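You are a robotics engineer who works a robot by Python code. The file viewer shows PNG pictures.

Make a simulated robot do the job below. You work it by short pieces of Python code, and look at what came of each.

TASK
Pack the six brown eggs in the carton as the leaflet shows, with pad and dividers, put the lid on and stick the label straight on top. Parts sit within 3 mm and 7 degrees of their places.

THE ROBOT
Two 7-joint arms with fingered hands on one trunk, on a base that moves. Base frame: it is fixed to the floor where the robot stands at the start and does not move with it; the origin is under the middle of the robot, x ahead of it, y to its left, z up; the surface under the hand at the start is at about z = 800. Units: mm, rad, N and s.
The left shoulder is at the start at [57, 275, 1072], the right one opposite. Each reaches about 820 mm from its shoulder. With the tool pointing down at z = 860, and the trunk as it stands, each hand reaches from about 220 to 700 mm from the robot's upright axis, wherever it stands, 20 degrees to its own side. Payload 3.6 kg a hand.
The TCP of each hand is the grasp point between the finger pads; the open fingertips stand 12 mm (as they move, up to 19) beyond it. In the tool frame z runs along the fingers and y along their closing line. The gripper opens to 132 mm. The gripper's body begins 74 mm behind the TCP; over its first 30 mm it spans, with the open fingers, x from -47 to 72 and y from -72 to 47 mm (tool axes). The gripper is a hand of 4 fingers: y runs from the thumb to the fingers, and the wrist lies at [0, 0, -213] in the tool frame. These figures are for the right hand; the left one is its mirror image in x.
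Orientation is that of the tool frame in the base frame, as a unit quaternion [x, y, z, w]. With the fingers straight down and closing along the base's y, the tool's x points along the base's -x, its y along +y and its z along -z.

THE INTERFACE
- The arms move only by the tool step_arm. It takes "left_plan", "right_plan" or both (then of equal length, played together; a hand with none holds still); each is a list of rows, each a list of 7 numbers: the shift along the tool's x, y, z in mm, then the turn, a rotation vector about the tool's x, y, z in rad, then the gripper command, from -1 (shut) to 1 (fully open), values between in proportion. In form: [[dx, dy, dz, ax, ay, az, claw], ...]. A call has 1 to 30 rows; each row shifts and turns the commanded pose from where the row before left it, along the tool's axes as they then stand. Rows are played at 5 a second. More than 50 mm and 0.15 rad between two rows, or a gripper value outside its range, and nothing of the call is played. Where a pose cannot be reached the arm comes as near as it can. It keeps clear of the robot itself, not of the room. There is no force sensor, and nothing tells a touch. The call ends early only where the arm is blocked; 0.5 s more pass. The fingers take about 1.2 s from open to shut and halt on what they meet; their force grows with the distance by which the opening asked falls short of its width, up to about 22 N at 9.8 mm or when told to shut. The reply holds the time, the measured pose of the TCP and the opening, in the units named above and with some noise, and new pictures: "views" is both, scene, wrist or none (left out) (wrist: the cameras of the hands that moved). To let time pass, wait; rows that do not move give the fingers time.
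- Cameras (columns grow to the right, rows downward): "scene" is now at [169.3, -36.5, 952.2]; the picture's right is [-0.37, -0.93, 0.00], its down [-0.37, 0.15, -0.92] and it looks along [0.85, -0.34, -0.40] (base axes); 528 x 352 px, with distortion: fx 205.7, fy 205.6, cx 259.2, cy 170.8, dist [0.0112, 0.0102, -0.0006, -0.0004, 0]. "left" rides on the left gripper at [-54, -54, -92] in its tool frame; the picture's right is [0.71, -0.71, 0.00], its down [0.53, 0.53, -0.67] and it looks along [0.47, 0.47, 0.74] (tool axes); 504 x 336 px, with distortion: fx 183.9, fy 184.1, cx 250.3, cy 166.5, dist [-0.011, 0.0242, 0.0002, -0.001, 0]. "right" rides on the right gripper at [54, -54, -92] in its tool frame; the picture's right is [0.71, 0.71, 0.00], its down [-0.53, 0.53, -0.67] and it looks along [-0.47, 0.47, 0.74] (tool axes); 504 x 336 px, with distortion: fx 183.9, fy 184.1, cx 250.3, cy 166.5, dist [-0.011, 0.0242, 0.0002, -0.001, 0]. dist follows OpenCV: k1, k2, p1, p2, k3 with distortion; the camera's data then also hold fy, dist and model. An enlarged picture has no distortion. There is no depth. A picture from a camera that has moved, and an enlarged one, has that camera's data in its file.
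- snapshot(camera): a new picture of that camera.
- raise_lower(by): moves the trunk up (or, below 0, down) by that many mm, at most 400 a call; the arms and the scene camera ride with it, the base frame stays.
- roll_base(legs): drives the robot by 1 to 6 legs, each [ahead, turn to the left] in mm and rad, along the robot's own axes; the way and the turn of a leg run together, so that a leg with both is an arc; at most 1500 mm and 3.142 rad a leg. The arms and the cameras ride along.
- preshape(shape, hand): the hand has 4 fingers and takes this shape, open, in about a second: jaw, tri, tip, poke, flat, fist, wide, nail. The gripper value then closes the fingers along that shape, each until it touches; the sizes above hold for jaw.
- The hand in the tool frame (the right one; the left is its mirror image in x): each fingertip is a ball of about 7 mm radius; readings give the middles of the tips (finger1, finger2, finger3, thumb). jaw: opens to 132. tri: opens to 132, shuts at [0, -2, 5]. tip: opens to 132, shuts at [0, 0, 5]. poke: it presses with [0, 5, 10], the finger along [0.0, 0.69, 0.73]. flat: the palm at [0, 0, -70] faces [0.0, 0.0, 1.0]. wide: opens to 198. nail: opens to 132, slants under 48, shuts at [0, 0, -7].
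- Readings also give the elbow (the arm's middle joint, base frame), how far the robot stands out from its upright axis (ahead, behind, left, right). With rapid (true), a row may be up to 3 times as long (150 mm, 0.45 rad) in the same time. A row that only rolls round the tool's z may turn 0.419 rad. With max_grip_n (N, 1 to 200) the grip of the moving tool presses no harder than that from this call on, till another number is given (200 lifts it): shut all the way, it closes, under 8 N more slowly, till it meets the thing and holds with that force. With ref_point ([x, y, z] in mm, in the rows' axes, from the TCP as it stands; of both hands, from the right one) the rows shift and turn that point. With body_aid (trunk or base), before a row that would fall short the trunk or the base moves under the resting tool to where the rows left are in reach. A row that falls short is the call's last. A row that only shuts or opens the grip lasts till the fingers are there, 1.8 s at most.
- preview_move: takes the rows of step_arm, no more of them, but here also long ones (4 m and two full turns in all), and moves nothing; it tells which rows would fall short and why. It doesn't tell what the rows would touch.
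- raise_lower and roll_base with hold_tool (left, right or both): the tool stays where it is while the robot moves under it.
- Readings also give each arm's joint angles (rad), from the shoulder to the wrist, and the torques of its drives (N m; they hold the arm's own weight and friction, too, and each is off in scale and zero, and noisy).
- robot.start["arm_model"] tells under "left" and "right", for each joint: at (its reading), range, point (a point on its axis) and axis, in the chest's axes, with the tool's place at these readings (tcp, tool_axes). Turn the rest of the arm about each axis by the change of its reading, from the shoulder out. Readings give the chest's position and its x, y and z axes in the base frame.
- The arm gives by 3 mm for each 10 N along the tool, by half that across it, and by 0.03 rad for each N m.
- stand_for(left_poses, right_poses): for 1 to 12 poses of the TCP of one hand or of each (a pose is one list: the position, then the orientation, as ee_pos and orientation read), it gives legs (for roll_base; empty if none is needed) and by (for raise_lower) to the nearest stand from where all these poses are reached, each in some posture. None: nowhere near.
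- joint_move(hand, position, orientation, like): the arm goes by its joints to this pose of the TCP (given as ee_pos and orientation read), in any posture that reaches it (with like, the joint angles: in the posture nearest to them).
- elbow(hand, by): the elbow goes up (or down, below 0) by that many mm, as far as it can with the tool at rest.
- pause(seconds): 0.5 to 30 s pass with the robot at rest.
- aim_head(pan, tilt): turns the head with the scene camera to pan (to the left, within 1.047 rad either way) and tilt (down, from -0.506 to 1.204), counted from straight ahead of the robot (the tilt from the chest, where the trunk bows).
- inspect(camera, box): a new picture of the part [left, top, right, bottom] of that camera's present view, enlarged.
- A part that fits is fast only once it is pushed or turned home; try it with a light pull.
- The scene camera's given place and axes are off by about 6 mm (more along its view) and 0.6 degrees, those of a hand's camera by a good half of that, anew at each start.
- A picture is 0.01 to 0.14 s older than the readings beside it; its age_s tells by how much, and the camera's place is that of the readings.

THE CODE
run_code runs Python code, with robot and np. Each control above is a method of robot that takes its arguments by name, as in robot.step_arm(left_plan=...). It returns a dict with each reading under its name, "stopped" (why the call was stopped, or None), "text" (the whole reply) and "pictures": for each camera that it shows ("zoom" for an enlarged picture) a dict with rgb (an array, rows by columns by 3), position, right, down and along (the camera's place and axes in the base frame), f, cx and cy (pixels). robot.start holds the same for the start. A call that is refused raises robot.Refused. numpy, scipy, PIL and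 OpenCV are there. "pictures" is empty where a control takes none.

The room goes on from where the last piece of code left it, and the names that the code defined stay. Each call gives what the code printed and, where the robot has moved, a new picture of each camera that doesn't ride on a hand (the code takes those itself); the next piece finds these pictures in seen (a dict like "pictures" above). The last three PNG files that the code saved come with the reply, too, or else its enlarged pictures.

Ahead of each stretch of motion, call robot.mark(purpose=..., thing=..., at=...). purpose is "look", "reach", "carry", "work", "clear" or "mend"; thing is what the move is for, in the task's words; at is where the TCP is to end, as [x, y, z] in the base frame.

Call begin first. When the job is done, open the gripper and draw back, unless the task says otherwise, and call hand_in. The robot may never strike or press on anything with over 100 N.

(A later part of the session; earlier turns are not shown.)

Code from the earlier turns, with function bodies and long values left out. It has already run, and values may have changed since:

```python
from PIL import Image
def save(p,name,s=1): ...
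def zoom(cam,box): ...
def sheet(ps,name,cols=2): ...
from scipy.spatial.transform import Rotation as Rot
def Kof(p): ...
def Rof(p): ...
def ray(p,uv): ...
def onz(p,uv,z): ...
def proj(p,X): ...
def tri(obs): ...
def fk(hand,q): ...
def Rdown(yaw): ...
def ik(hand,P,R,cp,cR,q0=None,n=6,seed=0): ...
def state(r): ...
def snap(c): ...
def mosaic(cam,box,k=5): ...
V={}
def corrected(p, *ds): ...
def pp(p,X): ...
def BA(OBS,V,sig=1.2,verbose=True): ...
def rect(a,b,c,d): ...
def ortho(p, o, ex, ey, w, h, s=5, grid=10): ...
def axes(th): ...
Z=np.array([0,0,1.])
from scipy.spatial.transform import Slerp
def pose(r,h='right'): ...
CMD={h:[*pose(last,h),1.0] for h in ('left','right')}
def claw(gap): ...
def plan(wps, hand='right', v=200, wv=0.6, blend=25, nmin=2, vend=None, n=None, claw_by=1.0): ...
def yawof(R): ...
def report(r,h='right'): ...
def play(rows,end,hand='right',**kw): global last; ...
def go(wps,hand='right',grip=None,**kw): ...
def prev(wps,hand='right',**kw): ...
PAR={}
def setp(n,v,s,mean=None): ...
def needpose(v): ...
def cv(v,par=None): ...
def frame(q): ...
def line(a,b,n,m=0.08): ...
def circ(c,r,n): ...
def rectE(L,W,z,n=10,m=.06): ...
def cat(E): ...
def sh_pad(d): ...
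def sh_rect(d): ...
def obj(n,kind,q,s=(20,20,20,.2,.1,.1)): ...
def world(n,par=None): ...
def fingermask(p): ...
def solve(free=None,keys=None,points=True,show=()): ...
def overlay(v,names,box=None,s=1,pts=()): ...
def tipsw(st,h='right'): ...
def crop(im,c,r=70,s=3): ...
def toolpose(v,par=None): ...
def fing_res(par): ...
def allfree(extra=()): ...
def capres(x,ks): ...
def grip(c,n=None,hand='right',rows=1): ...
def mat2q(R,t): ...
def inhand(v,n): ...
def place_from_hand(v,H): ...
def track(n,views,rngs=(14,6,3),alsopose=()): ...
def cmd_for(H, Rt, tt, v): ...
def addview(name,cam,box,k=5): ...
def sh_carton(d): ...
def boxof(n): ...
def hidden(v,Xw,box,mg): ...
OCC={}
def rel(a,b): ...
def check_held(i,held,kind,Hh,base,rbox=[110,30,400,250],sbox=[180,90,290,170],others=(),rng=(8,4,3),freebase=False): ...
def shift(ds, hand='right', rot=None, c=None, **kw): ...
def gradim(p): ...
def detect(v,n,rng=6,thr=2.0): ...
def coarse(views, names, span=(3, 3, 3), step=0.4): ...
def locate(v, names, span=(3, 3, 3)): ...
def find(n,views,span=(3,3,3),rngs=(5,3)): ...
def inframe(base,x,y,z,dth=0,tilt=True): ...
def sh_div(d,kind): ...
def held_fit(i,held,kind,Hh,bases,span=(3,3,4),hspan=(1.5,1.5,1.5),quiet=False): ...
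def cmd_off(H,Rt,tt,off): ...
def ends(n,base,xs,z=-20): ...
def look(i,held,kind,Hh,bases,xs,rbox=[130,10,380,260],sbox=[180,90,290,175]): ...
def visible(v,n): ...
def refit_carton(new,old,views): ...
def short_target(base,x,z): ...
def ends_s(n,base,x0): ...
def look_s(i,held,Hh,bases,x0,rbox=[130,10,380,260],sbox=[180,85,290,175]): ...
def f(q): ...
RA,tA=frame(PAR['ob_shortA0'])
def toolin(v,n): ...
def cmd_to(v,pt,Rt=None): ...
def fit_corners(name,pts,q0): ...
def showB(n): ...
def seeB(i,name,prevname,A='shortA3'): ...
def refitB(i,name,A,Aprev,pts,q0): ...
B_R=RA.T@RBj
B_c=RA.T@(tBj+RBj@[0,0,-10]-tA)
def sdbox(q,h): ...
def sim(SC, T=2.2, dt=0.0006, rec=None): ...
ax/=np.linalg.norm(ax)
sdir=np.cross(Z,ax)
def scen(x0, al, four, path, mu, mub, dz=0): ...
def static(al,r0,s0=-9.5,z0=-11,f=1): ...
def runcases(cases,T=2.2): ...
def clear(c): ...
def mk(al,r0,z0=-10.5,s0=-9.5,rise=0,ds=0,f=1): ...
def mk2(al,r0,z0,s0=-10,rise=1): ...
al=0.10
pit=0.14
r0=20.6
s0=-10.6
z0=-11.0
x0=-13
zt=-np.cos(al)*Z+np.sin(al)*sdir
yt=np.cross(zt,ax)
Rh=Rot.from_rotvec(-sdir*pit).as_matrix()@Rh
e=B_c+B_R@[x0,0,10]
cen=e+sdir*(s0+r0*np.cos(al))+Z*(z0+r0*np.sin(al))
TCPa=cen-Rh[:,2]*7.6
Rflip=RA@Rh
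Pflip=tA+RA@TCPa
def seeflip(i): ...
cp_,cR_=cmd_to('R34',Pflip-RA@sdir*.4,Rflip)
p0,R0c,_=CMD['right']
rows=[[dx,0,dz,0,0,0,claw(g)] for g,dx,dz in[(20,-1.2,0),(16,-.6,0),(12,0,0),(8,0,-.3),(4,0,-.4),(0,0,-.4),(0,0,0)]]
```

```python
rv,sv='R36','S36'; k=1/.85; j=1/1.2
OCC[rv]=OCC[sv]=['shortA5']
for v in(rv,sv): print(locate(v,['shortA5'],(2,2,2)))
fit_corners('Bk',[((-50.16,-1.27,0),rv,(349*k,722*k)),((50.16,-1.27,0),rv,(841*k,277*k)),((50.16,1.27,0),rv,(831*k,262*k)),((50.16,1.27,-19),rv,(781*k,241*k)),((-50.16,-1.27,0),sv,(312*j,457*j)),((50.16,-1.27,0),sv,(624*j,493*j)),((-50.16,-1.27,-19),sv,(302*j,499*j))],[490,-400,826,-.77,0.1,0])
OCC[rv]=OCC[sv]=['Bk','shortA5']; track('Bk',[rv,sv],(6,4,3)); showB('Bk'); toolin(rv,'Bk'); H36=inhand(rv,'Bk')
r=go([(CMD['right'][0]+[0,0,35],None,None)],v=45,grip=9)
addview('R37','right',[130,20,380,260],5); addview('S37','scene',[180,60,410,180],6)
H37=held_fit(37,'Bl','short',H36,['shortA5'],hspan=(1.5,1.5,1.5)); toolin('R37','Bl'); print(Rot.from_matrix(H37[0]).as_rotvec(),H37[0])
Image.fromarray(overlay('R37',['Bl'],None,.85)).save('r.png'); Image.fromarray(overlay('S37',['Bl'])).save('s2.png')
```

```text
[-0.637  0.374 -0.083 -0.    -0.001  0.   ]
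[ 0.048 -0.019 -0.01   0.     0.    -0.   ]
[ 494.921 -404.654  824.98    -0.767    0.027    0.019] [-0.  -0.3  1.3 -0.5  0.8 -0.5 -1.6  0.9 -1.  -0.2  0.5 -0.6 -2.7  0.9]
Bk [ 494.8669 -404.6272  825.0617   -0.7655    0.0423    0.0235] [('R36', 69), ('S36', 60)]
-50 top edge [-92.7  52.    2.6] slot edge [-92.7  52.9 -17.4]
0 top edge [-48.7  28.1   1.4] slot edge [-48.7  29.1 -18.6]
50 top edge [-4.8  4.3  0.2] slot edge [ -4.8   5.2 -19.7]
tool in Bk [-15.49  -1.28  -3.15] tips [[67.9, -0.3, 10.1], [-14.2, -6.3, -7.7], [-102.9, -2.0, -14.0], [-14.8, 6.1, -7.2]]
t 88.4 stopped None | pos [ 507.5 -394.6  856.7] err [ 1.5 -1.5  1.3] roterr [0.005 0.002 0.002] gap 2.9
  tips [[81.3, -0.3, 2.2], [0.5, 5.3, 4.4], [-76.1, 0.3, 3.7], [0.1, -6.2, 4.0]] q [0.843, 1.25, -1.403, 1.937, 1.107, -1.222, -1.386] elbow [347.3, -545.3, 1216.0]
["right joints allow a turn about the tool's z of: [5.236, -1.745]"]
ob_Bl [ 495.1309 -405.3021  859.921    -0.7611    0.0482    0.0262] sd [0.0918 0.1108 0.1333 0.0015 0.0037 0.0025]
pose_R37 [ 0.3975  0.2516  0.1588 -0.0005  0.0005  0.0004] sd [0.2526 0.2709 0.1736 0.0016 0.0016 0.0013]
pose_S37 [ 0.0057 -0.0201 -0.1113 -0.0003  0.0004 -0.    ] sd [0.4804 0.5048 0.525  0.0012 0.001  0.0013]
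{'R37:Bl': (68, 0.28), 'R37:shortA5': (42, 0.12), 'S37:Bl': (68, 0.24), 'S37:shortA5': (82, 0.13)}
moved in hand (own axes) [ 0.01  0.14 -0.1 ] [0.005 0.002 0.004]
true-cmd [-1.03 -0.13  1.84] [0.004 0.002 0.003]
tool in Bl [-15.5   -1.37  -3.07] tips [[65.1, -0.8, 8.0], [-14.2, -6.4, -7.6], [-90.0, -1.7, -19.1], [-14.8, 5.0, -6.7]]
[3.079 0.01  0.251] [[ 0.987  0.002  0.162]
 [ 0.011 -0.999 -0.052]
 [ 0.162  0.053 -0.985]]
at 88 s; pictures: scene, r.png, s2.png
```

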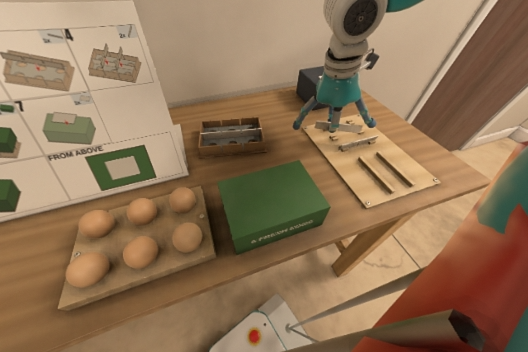

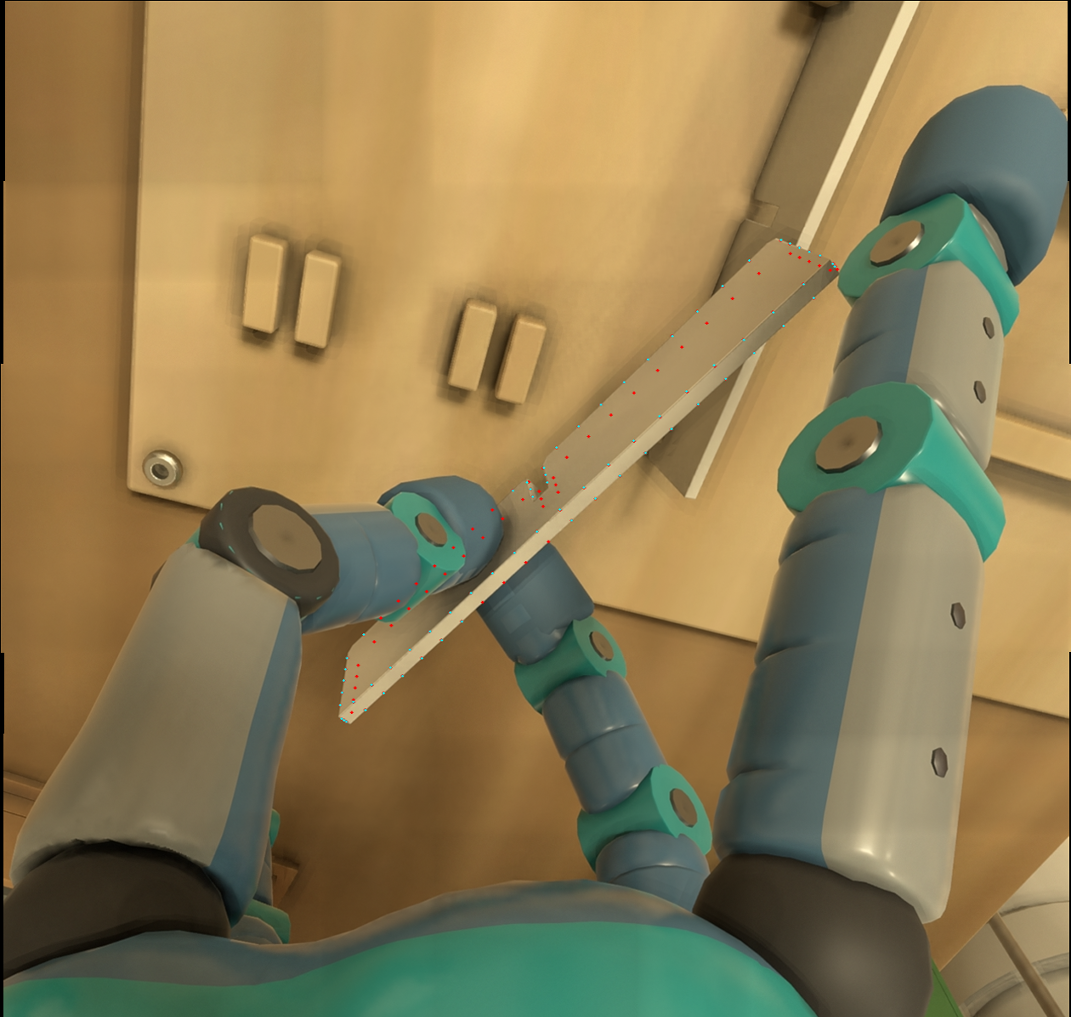

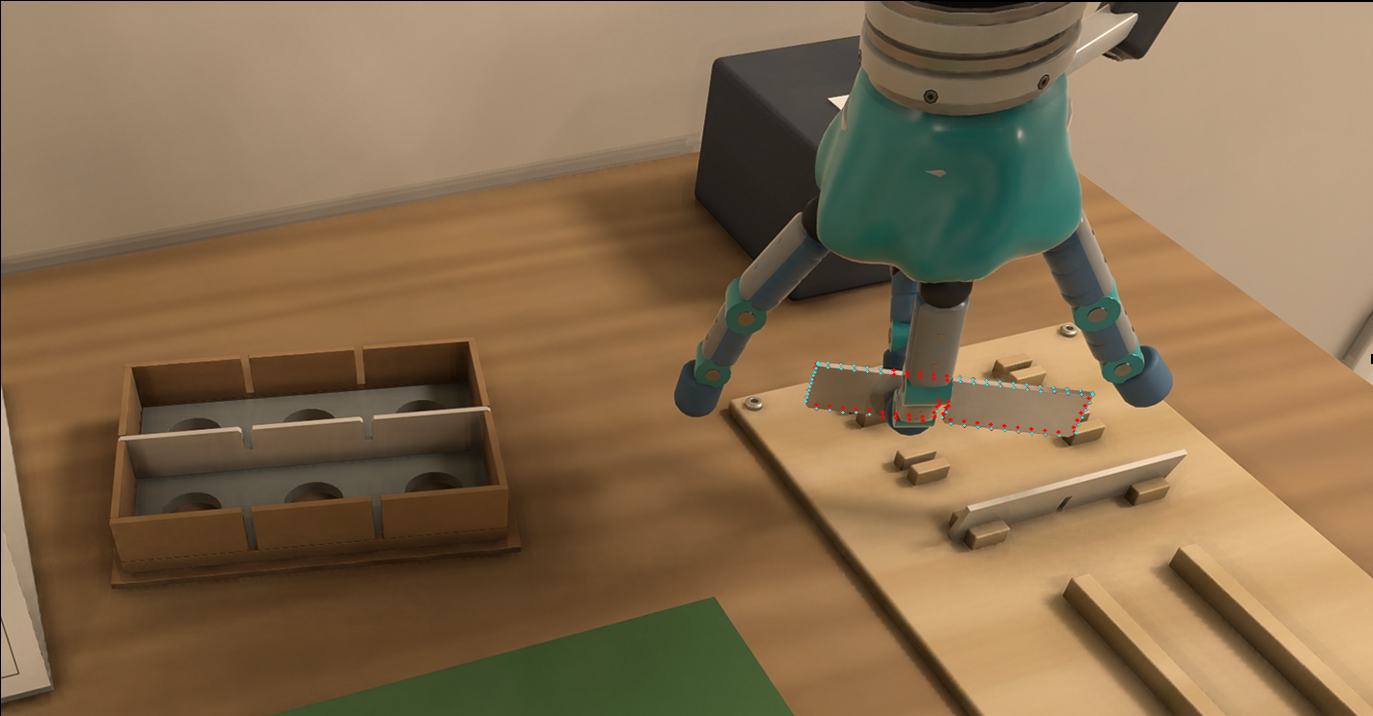

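```python
OCC['S37']=['carton4']; find('carton4',['S37'],(2,2,0))
obj('longF','long',inframe('carton4',0,0,0),(2,.3,.05,.005,.01,.001)); OCC['S37']=['carton4','longF']; find('longF',['S37'],(1.2,.4,0)); rel('longF','carton4')
obj('padF','pad',inframe('carton4',0,-.2,-20.2,tilt=False),(.7,.7,.05,.005)); OCC['S37']=['carton4','longF','padF']; find('padF',['S37'],(.8,.8,0)); rel('padF','carton4')
OFFC=(np.array([-0.7,-0.3,2.4]),np.array([0.0,-0.002,0.002]))
Rt,tt=short_target('carton4',-24.2,25); cp_,cR_=cmd_off(H37,Rt,tt,OFFC); p0=CMD['right'][0]; R0c=CMD['right'][1]
robot.mark(purpose='mend',thing='first short divider, back into the carton',at=[float(a) for a in cp_-[0,0,25]])
Rm=Slerp([0,1],Rot.from_matrix([R0c,cR_]))(0.12).as_matrix()
W=[(p0+[8,25,25],Rm,None),(cp_+[0,0,35],cR_,None),(cp_,None,None)]
prev(W,v=125,blend=14,wv=0.62)
r=go(W,v=125,blend=14,wv=0.62,grip=14)
H38=look_s(38,'Bm',H37,['carton4','longF','padF'],-24.2,rbox=[120,10,400,260],sbox=[170,75,290,185])
toolin('R38','Bm')
Image.fromarray(overlay('R38',['Bm','carton4'],None,.85)).save('r.png'); Image.fromarray(overlay('S38',['Bm'],None,1.3)).save('s2.png')
```

```text
carton4 [ 649.1094 -213.6332  826.4163   -0.479 ] [('S37', 138)]
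longF [ 649.1631 -213.6081  826.4195   -0.4766   -0.009    -0.0001] [('S37', 80)]
longF in carton4 [-0.05  0.04  0.  ] [-0.009 -0.     0.002]
padF [ 648.8986 -213.5181  806.2148   -0.4792] [('S37', 49)]
padF in carton4 [ -0.01  -0.24 -20.2 ] [ 0.  0. -0.]
17 [21.227 19.233 12.502  0.02   0.01   0.106]
every row is in reach
right fingertips at the last pose, as now bent (base frame): [[603.0, -162.0, 859.0], [676.0, -195.0, 843.0], [740.0, -233.0, 831.0], [671.0, -204.0, 844.0]]
t 92.1 stopped None | pos [ 674.1 -199.2  847.1] err [-1.2 -1.4  1.2] roterr [-0.005  0.001  0.003] gap 2.9
  tips [[81.3, -0.3, 2.2], [-0.1, 3.4, 3.0], [-74.7, -1.3, 4.4], [0.1, -6.2, 4.0]] q [1.07, 0.457, -1.189, 0.892, 1.368, -1.415, -0.504] elbow [472.9, -341.7, 1148.3]
["right joints allow a turn about the tool's z of: [3.491, -2.443]"]
ob_Bm [ 659.5209 -193.0354  851.6604   -2.0476    0.0044   -0.0063] sd [0.1062 0.134  0.1946 0.0025 0.0037 0.0062]
pose_R38 [-0.4104  1.1315  0.8284  0.002  -0.0004  0.0008] sd [0.1541 0.1718 0.0749 0.0012 0.0009 0.0006]
pose_S38 [-0.0895  0.1895  0.2331  0.0002  0.0002  0.0006] sd [0.4736 0.4301 0.3495 0.0009 0.001  0.0009]
{'R38:Bm': (71, 0.28), 'R38:carton4': (41, 0.47), 'R38:longF': (68, 0.41), 'R38:padF': (69, 0.28), 'S38:Bm': (5, 0.18), 'S38:carton4': (116, 0.11), 'S38:longF': (66, 0.13), 'S38:padF': (44, 0.12)}
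moved in hand (own axes) [-0.15  0.1   0.19] [-0.002 -0.002  0.001]
true-cmd [-1.54 -1.01  2.37] [-0.004  0.005  0.004]
turn error (carton axes) [-0.006 -0.004  0.002]
  lower edge near [ 1.31 -0.38  5.55]
  lower edge mid [ 1.21 -0.38  5.24]
  lower edge far [ 1.11 -0.38  4.94]
tool in Bm [-15.36  -1.46  -3.24] tips [[65.2, -0.9, 7.7], [-14.9, -4.7, -6.4], [-88.4, -0.0, -19.5], [-14.7, 5.0, -6.8]]
at 92 s; pictures: scene, r.png, s2.png
```

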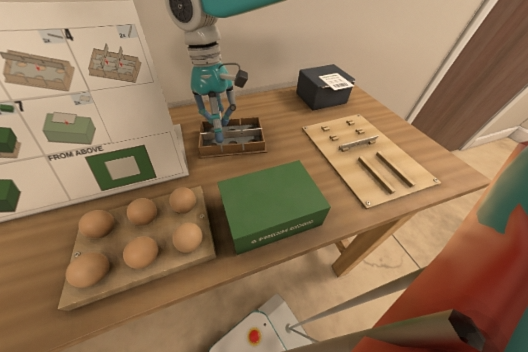

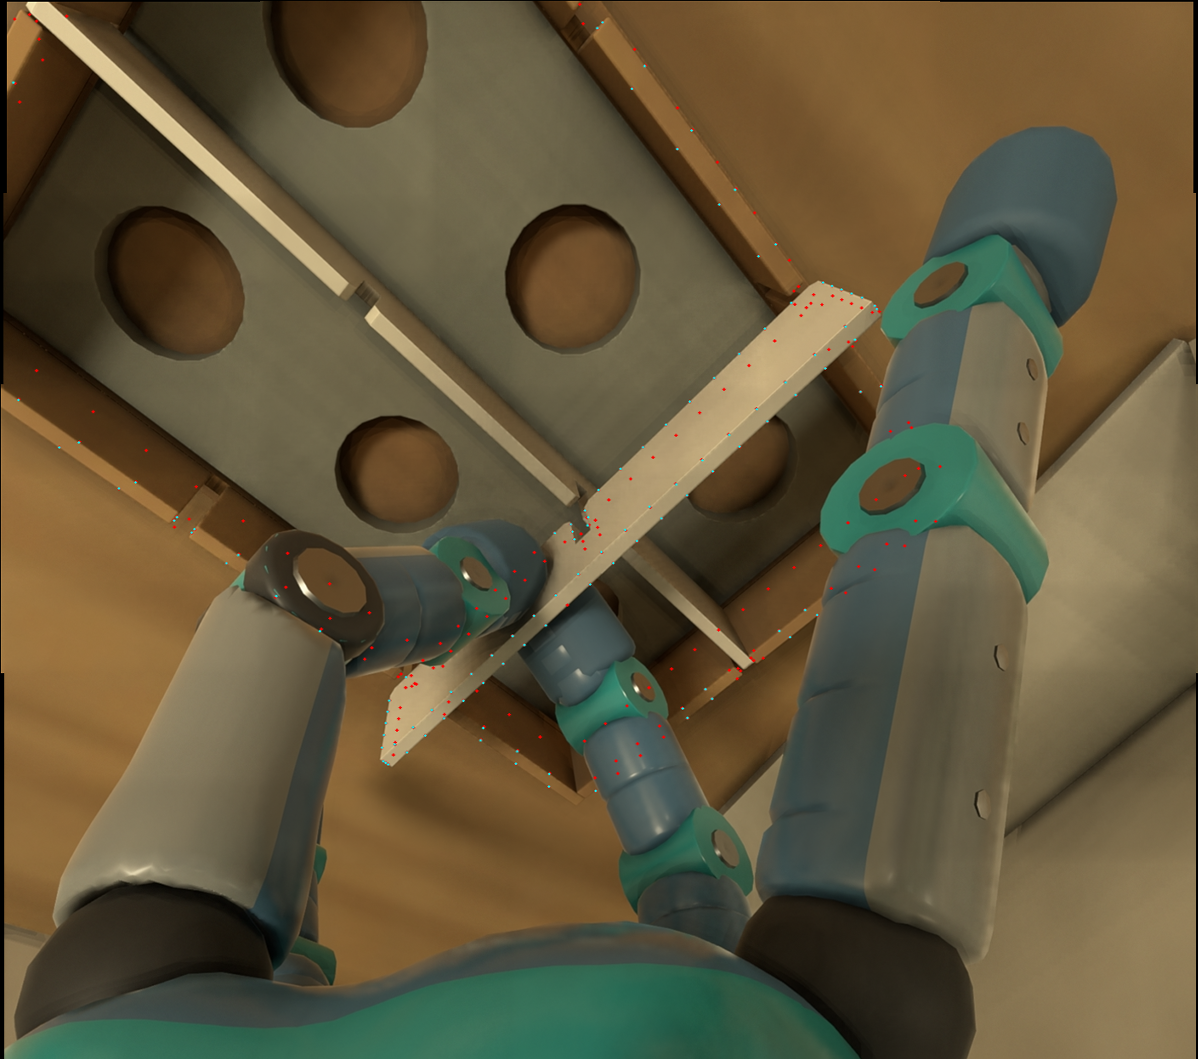

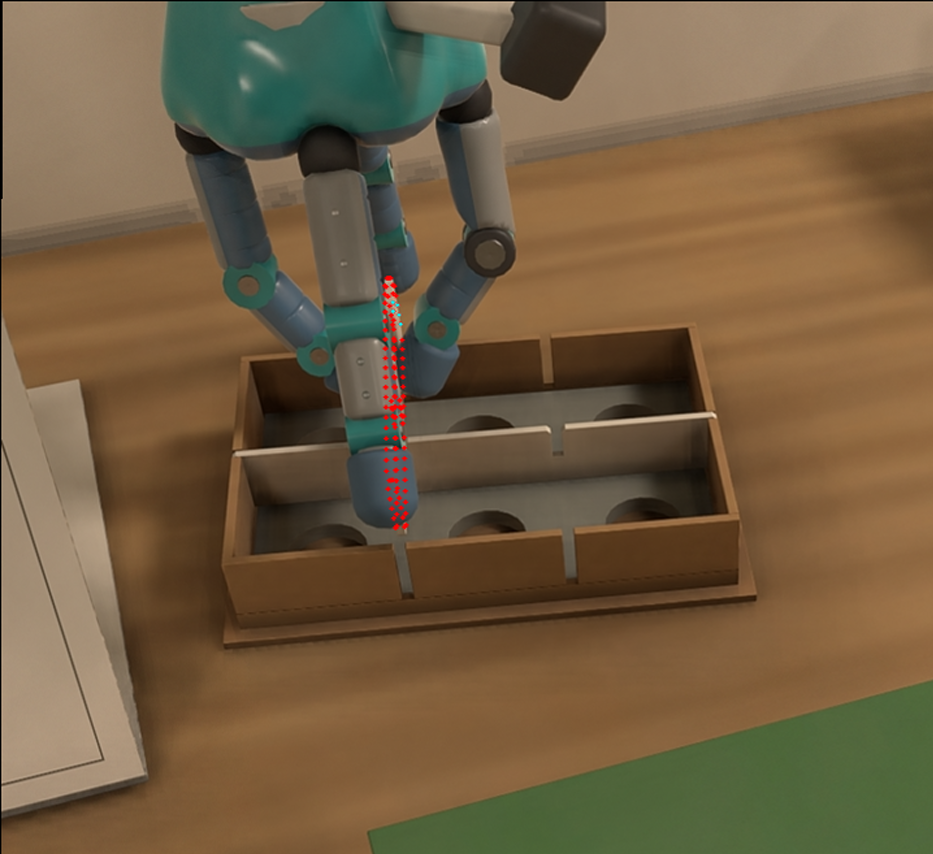

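```python
Rc,tc=frame(PAR['ob_carton4']); e=Rc@np.array([-1.15,0.4,0])
r=shift([e+[0,0,-.4],e+[0,0,-2],e+[0,0,-3.7]])
KW=dict(rbox=[120,10,400,260],sbox=[170,75,290,185])
H39=look_s(39,'Bn',H38,['carton4','longF','padF'],-24.2,**KW)
sheet([overlay('R39',['Bn','carton4'],[880,270,1080,430],4),overlay('R39',['Bn','carton4'],[420,750,620,910],4)],'a.png')
```

```text
t 93.0 stopped None | pos [ 676.  -199.2  845.3] err [-0.2 -2.3  3.1] roterr [-0.005  0.001  0.003] gap 2.9
  tips [[81.3, -0.3, 2.2], [-0.1, 3.4, 3.0], [-74.7, -1.3, 4.4], [0.1, -6.2, 4.0]] q [1.072, 0.442, -1.189, 0.866, 1.367, -1.41, -0.515] elbow [472.1, -336.8, 1147.5]
["right joints allow a turn about the tool's z of: [3.491, -2.443]"]
ob_Bn [ 660.8259 -191.5458  848.3849   -2.0484    0.0055   -0.0026] sd [0.1011 0.1256 0.1866 0.0024 0.0037 0.0059]
pose_R39 [ 0.0062  0.8338 -0.4714  0.0018  0.0007  0.0012] sd [0.1546 0.161  0.0748 0.0011 0.001  0.0006]
pose_S39 [0.0135 0.2233 0.1604 0.0001 0.0002 0.0005] sd [0.4745 0.4299 0.3517 0.0009 0.001  0.0009]
{'R39:Bn': (70, 0.23), 'R39:carton4': (42, 0.49), 'R39:longF': (67, 0.33), 'R39:padF': (63, 0.29), 'S39:Bn': (6, 0.12), 'S39:carton4': (114, 0.12), 'S39:longF': (65, 0.14), 'S39:padF': (43, 0.14)}
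moved in hand (own axes) [ 0.07 -0.05 -0.05] [ 0.001  0.003 -0.001]
true-cmd [-1.08 -0.43  2.86] [-0.004  0.004  0.004]
turn error (carton axes) [-0.003 -0.005  0.001]
  lower edge near [-0.62  0.17  2.09]
  lower edge mid [-0.69  0.17  1.97]
  lower edge far [-0.76  0.17  1.85]
at 93 s; pictures: scene, a.png
```

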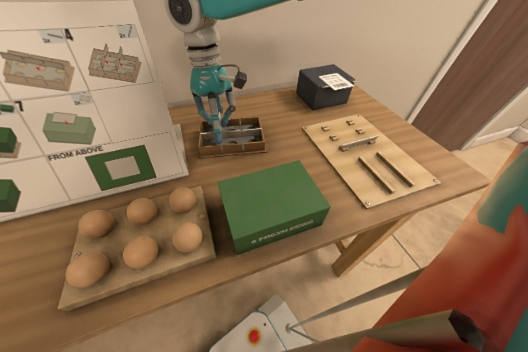

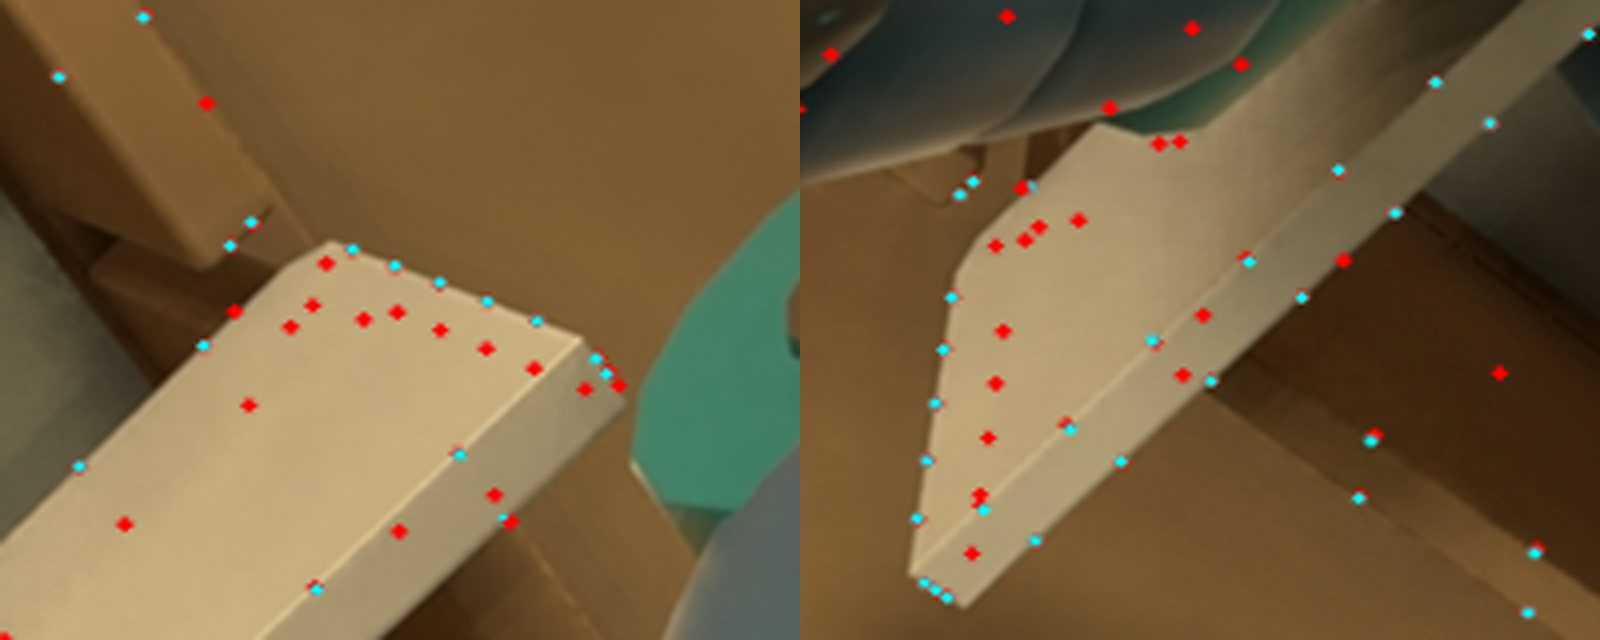

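```python
e=Rc@np.array([0.55,-0.1,0])
r=shift([e+[0,0,-.7],e+[0,0,-1.6]])
H40=look_s(40,'Bo',H39,['carton4','longF','padF'],-24.2,**KW)
sheet([overlay('R40',['Bo','carton4'],[880,270,1080,430],4),overlay('R40',['Bo','carton4'],[420,750,620,910],4)],'a.png')
```

```text
t 93.5 stopped None | pos [ 675.4 -198.   842.2] err [-0.5 -0.6  1.6] roterr [-0.005  0.001  0.003] gap 2.9
  tips [[81.3, -0.3, 2.2], [-0.1, 3.4, 3.0], [-74.7, -1.3, 4.4], [0.1, -6.2, 4.0]] q [1.068, 0.442, -1.189, 0.864, 1.365, -1.407, -0.517] elbow [466.7, -335.6, 1144.7]
["right joints allow a turn about the tool's z of: [3.491, -2.443]"]
ob_Bo [ 660.5635 -191.7266  846.8655   -2.0484    0.0048   -0.0023] sd [0.0974 0.1274 0.1898 0.0025 0.0037 0.006 ]
pose_R40 [ 0.4249  0.8234 -0.2735  0.0014  0.0005  0.0019] sd [0.1518 0.1673 0.0713 0.0012 0.001  0.0006]
pose_S40 [-0.0475  0.2119  0.1383  0.0001  0.0002  0.0004] sd [0.477  0.4294 0.3523 0.0009 0.001  0.0009]
{'R40:Bo': (71, 0.24), 'R40:carton4': (38, 0.47), 'R40:longF': (67, 0.37), 'R40:padF': (65, 0.28), 'S40:Bo': (6, 0.07), 'S40:carton4': (113, 0.12), 'S40:longF': (65, 0.13), 'S40:padF': (43, 0.17)}
moved in hand (own axes) [-0.02  0.01 -0.  ] [-0.001 -0.     0.   ]
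true-cmd [-1.01 -0.16  2.95] [-0.004  0.004  0.004]
turn error (carton axes) [-0.002 -0.005  0.001]
  lower edge near [-0.36  0.02  0.56]
  lower edge mid [-0.43  0.02  0.45]
  lower edge far [-0.49  0.02  0.34]
at 94 s; pictures: scene, a.png
```

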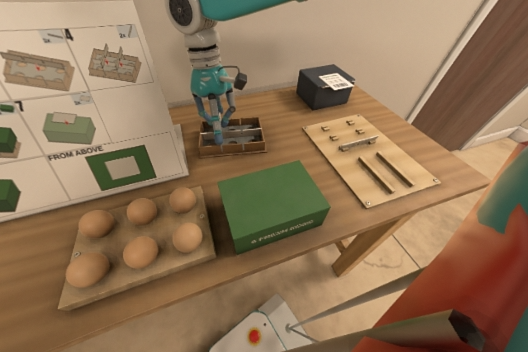

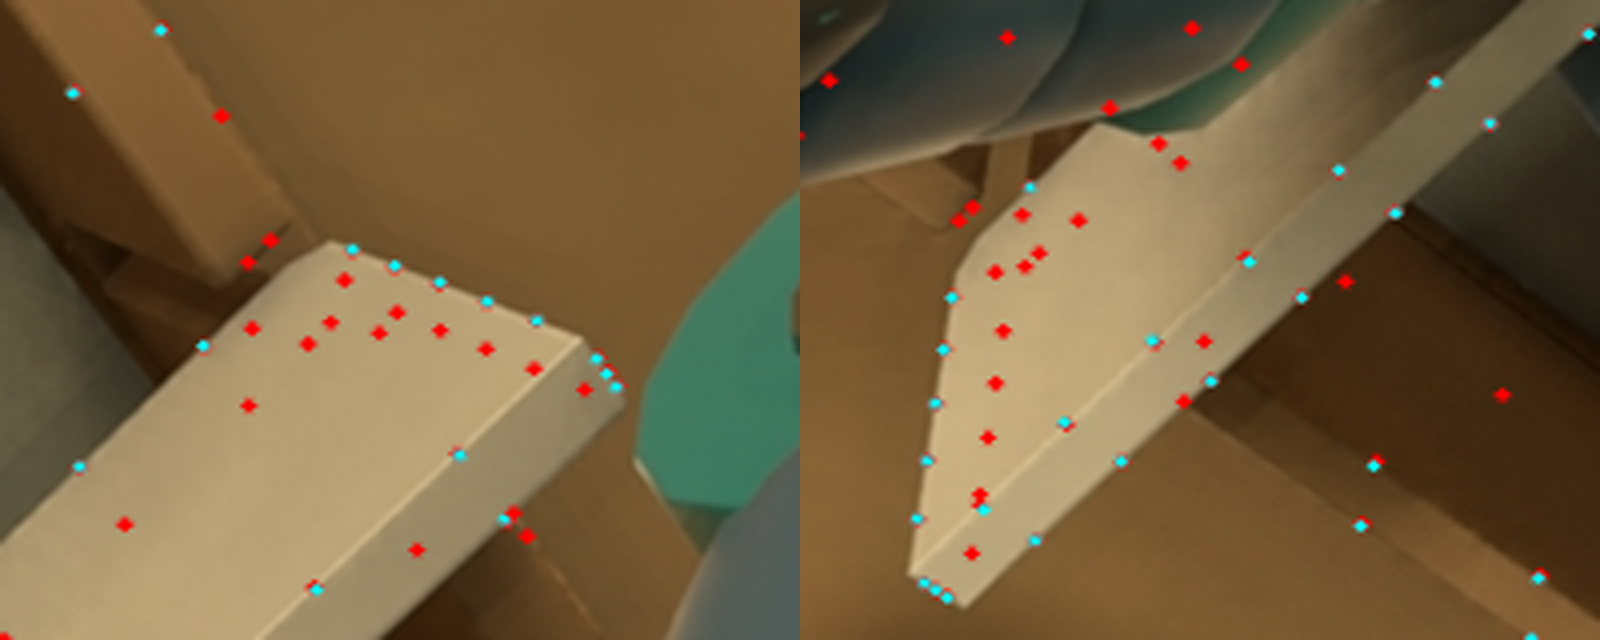

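```python
e=Rc@np.array([0.45,0,0])
r=shift([e+[0,0,-.3],e+[0,0,-1.4],e+[0,0,-3],e+[0,0,-5]])
H41=look_s(41,'Bp',H40,['carton4','longF','padF'],-24.2,**KW)
sheet([overlay('R41',['Bp','carton4'],[880,270,1080,430],4),overlay('R41',['Bp','carton4'],[420,750,620,910],4)],'a.png')
```

```text
t 94.8 stopped None | pos [ 674.4 -198.6  838.1] err [-1.3 -0.8  2.5] roterr [-0.005  0.001  0.003] gap 2.9
  tips [[81.3, -0.3, 2.2], [-0.1, 3.4, 3.0], [-74.7, -1.3, 4.4], [0.1, -6.2, 4.0]] q [1.063, 0.431, -1.19, 0.845, 1.361, -1.398, -0.527] elbow [468.4, -332.7, 1142.3]
["right joints allow a turn about the tool's z of: [3.491, -2.443]"]
ob_Bp [ 660.0627 -191.6902  841.0894   -2.0469    0.0042   -0.0058] sd [0.1054 0.1512 0.2224 0.003  0.0038 0.0072]
pose_R41 [-0.7339  0.2931  0.0207  0.0034  0.0012  0.0019] sd [0.1494 0.1622 0.068  0.0012 0.001  0.0006]
pose_S41 [-0.06    0.2001  0.1217  0.0002  0.0001  0.0006] sd [0.4778 0.4366 0.3529 0.0009 0.001  0.0009]
{'R41:Bp': (65, 0.23), 'R41:carton4': (39, 0.5), 'R41:longF': (66, 0.55), 'R41:padF': (63, 0.31), 'S41:Bp': (6, 0.16), 'S41:carton4': (109, 0.13), 'S41:longF': (68, 0.13), 'S41:padF': (41, 0.12)}
moved in hand (own axes) [-0.09  0.06  0.09] [-0.002 -0.004  0.001]
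true-cmd [-1.35  0.37  2.09] [-0.005  0.004  0.004]
turn error (carton axes) [-0.006 -0.004  0.003]
  lower edge near [-0.1  -0.51 -5.04]
  lower edge mid [-0.24 -0.51 -5.33]
  lower edge far [-0.38 -0.51 -5.61]
at 95 s; pictures: scene, a.png
```

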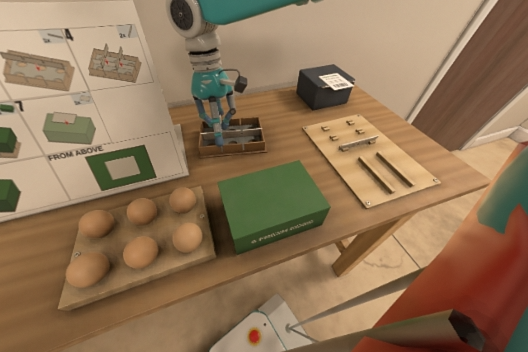

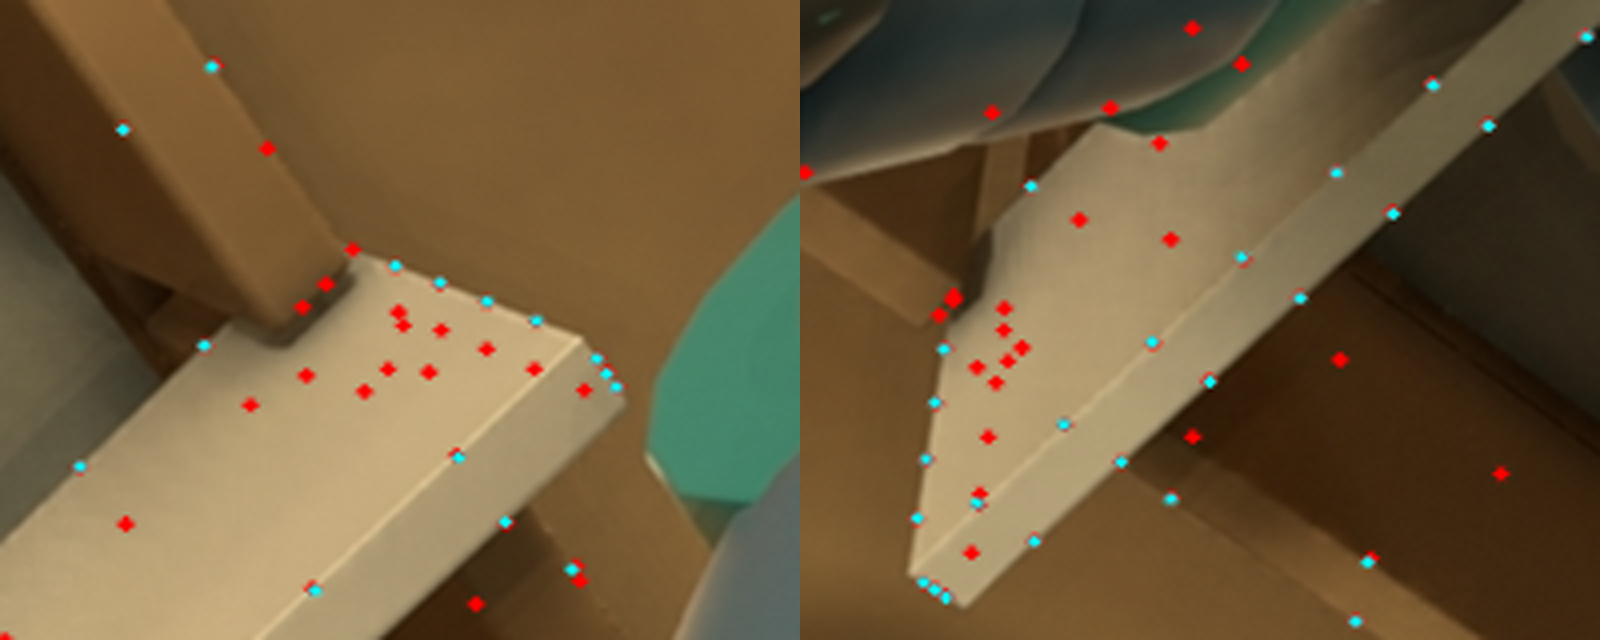

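```python
e=Rc@np.array([0.15,0.35,0])
r=shift([e+[0,0,-1.5],e+[0,0,-4],e+[0,0,-6.5],e+[0,0,-9.5],e+[0,0,-12]])
H42=look_s(42,'Bq',H41,['carton4','longF','padF'],-24.2,**KW)
Image.fromarray(overlay('R42',['Bq'],None,.8)).save('r.png'); Image.fromarray(overlay('S42',[],None,1.2)).save('s2.png')
```

```text
t 96.1 stopped None | pos [ 675.7 -199.3  824.7] err [-0.2 -1.2  1.1] roterr [-0.005  0.001  0.003] gap 2.9
  tips [[81.3, -0.1, 2.0], [-0.1, 3.4, 3.0], [-74.7, -1.3, 4.4], [0.1, -6.2, 4.0]] q [1.054, 0.401, -1.19, 0.785, 1.356, -1.377, -0.559] elbow [469.0, -329.8, 1138.3]
["right joints allow a turn about the tool's z of: [3.665, -2.443]"]
ob_Bq [ 661.0353 -192.6362  829.9773   -2.0403   -0.0031   -0.0102] sd [0.2458 0.5006 0.7589 0.0113 0.0066 0.026 ]
pose_R42 [-0.7103  0.4291  0.2607 -0.0042 -0.0036 -0.0035] sd [0.1465 0.1594 0.0641 0.0012 0.001  0.0008]
pose_S42 [-0.2152  0.2116  0.0863  0.0001 -0.0004 -0.0009] sd [0.4812 0.4426 0.3582 0.0009 0.001  0.001 ]
{'R42:Bq': (58, 0.2), 'R42:carton4': (32, 0.63), 'R42:longF': (61, 1.04), 'R42:padF': (65, 0.56), 'S42:Bq': (1, 1.16), 'S42:carton4': (104, 0.12), 'S42:longF': (60, 0.39), 'S42:padF': (39, 0.42)}
moved in hand (own axes) [-0.21  0.18  0.36] [-0.006 -0.012  0.006]
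true-cmd [-0.7  -0.03  2.74] [-0.007 -0.004  0.004]
turn error (carton axes) [-0.01   0.003  0.009]
  lower edge near [  0.47   0.71 -15.94]
  lower edge mid [  0.01   0.7  -16.44]
  lower edge far [ -0.45   0.7  -16.93]
at 96 s; pictures: scene, r.png, s2.png
```

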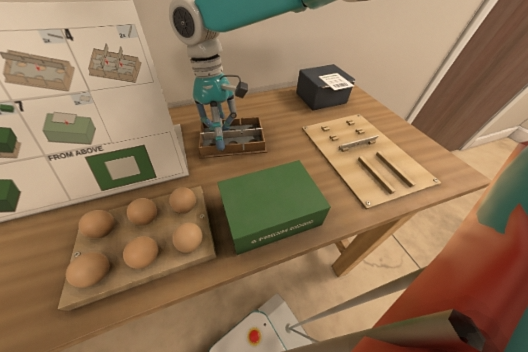

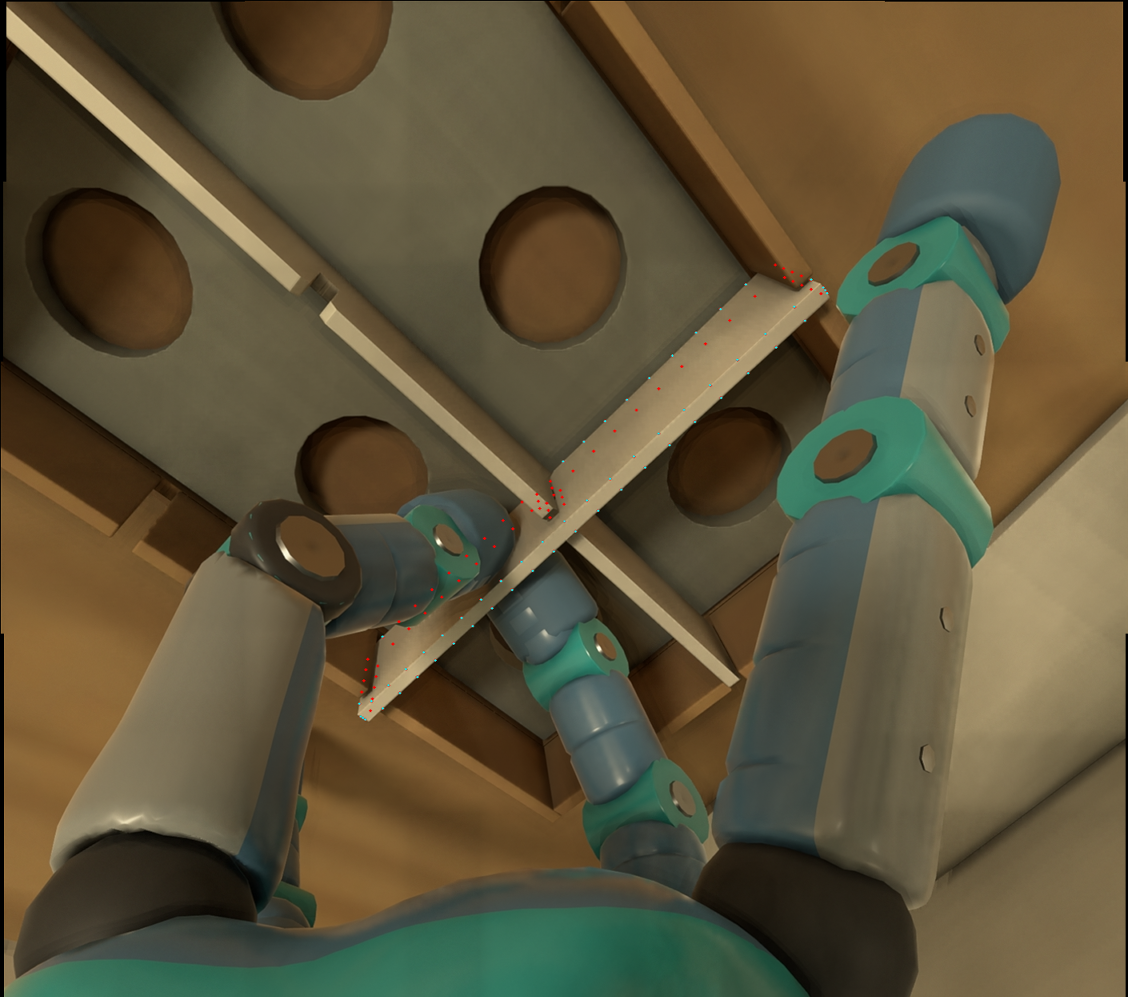

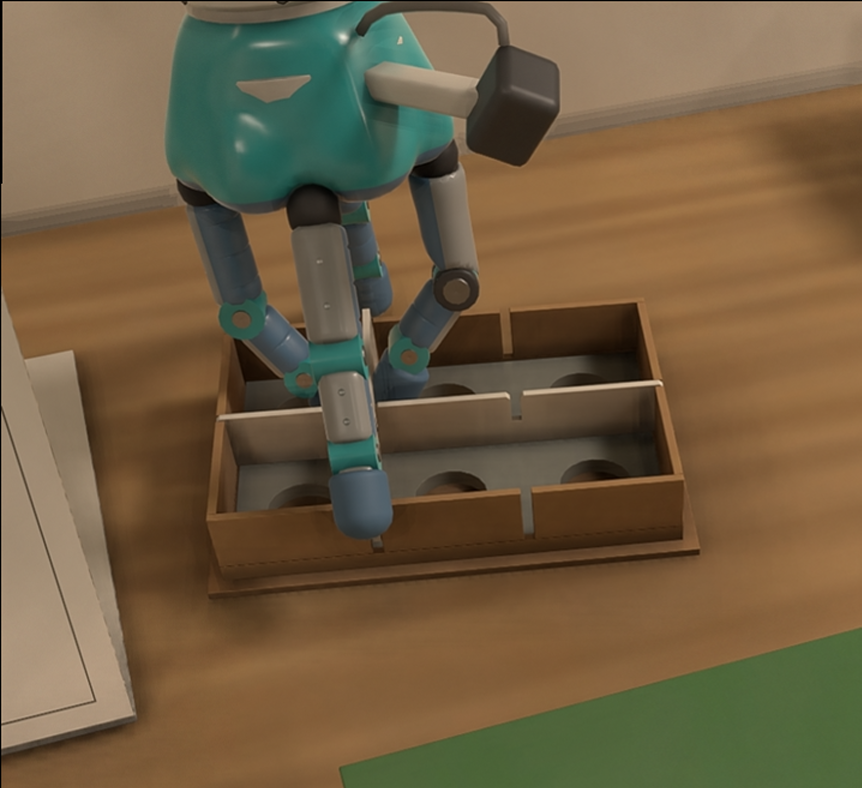

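```python
r=shift([Rc@[0,-.3,-1.2],Rc@[0,-.4,-2.2]])
robot.mark(purpose='clear',thing='first short divider',at=[675,-198,870])
r=grip(claw(24))
addview('R43','right',[120,10,400,260],5); addview('S43','scene',[170,75,290,185],6)
save(V['R43'][0],'r.png',.8); save(V['S43'][0],'s2.png',1.2)
```

```text
t 96.9 stopped None | pos [ 675.5 -199.2  821.5] err [-0.1 -1.3  0.1] roterr [-0.005  0.001  0.003] gap 2.9
  tips [[81.3, -0.1, 2.0], [-0.1, 3.4, 3.0], [-74.7, -1.3, 4.4], [0.1, -6.2, 4.0]] q [1.052, 0.398, -1.192, 0.778, 1.354, -1.374, -0.562] elbow [468.5, -323.3, 1135.3]
["right joints allow a turn about the tool's z of: [3.665, -2.443]"]
t 98.4 stopped None | pos [ 675.4 -199.6  821.5] err [-0.2 -1.7  0.1] roterr [-0.005  0.001  0.003] gap 23.1
  tips [[94.6, -1.2, -9.0], [0.0, 17.7, 4.8], [-94.3, -0.8, -7.3], [-0.2, -18.8, 5.0]] q [1.052, 0.398, -1.192, 0.778, 1.354, -1.374, -0.562] elbow [468.5, -323.3, 1135.3]
["right joints allow a turn about the tool's z of: [3.665, -2.443]"]
at 98 s; pictures: scene, r.png, s2.png
```

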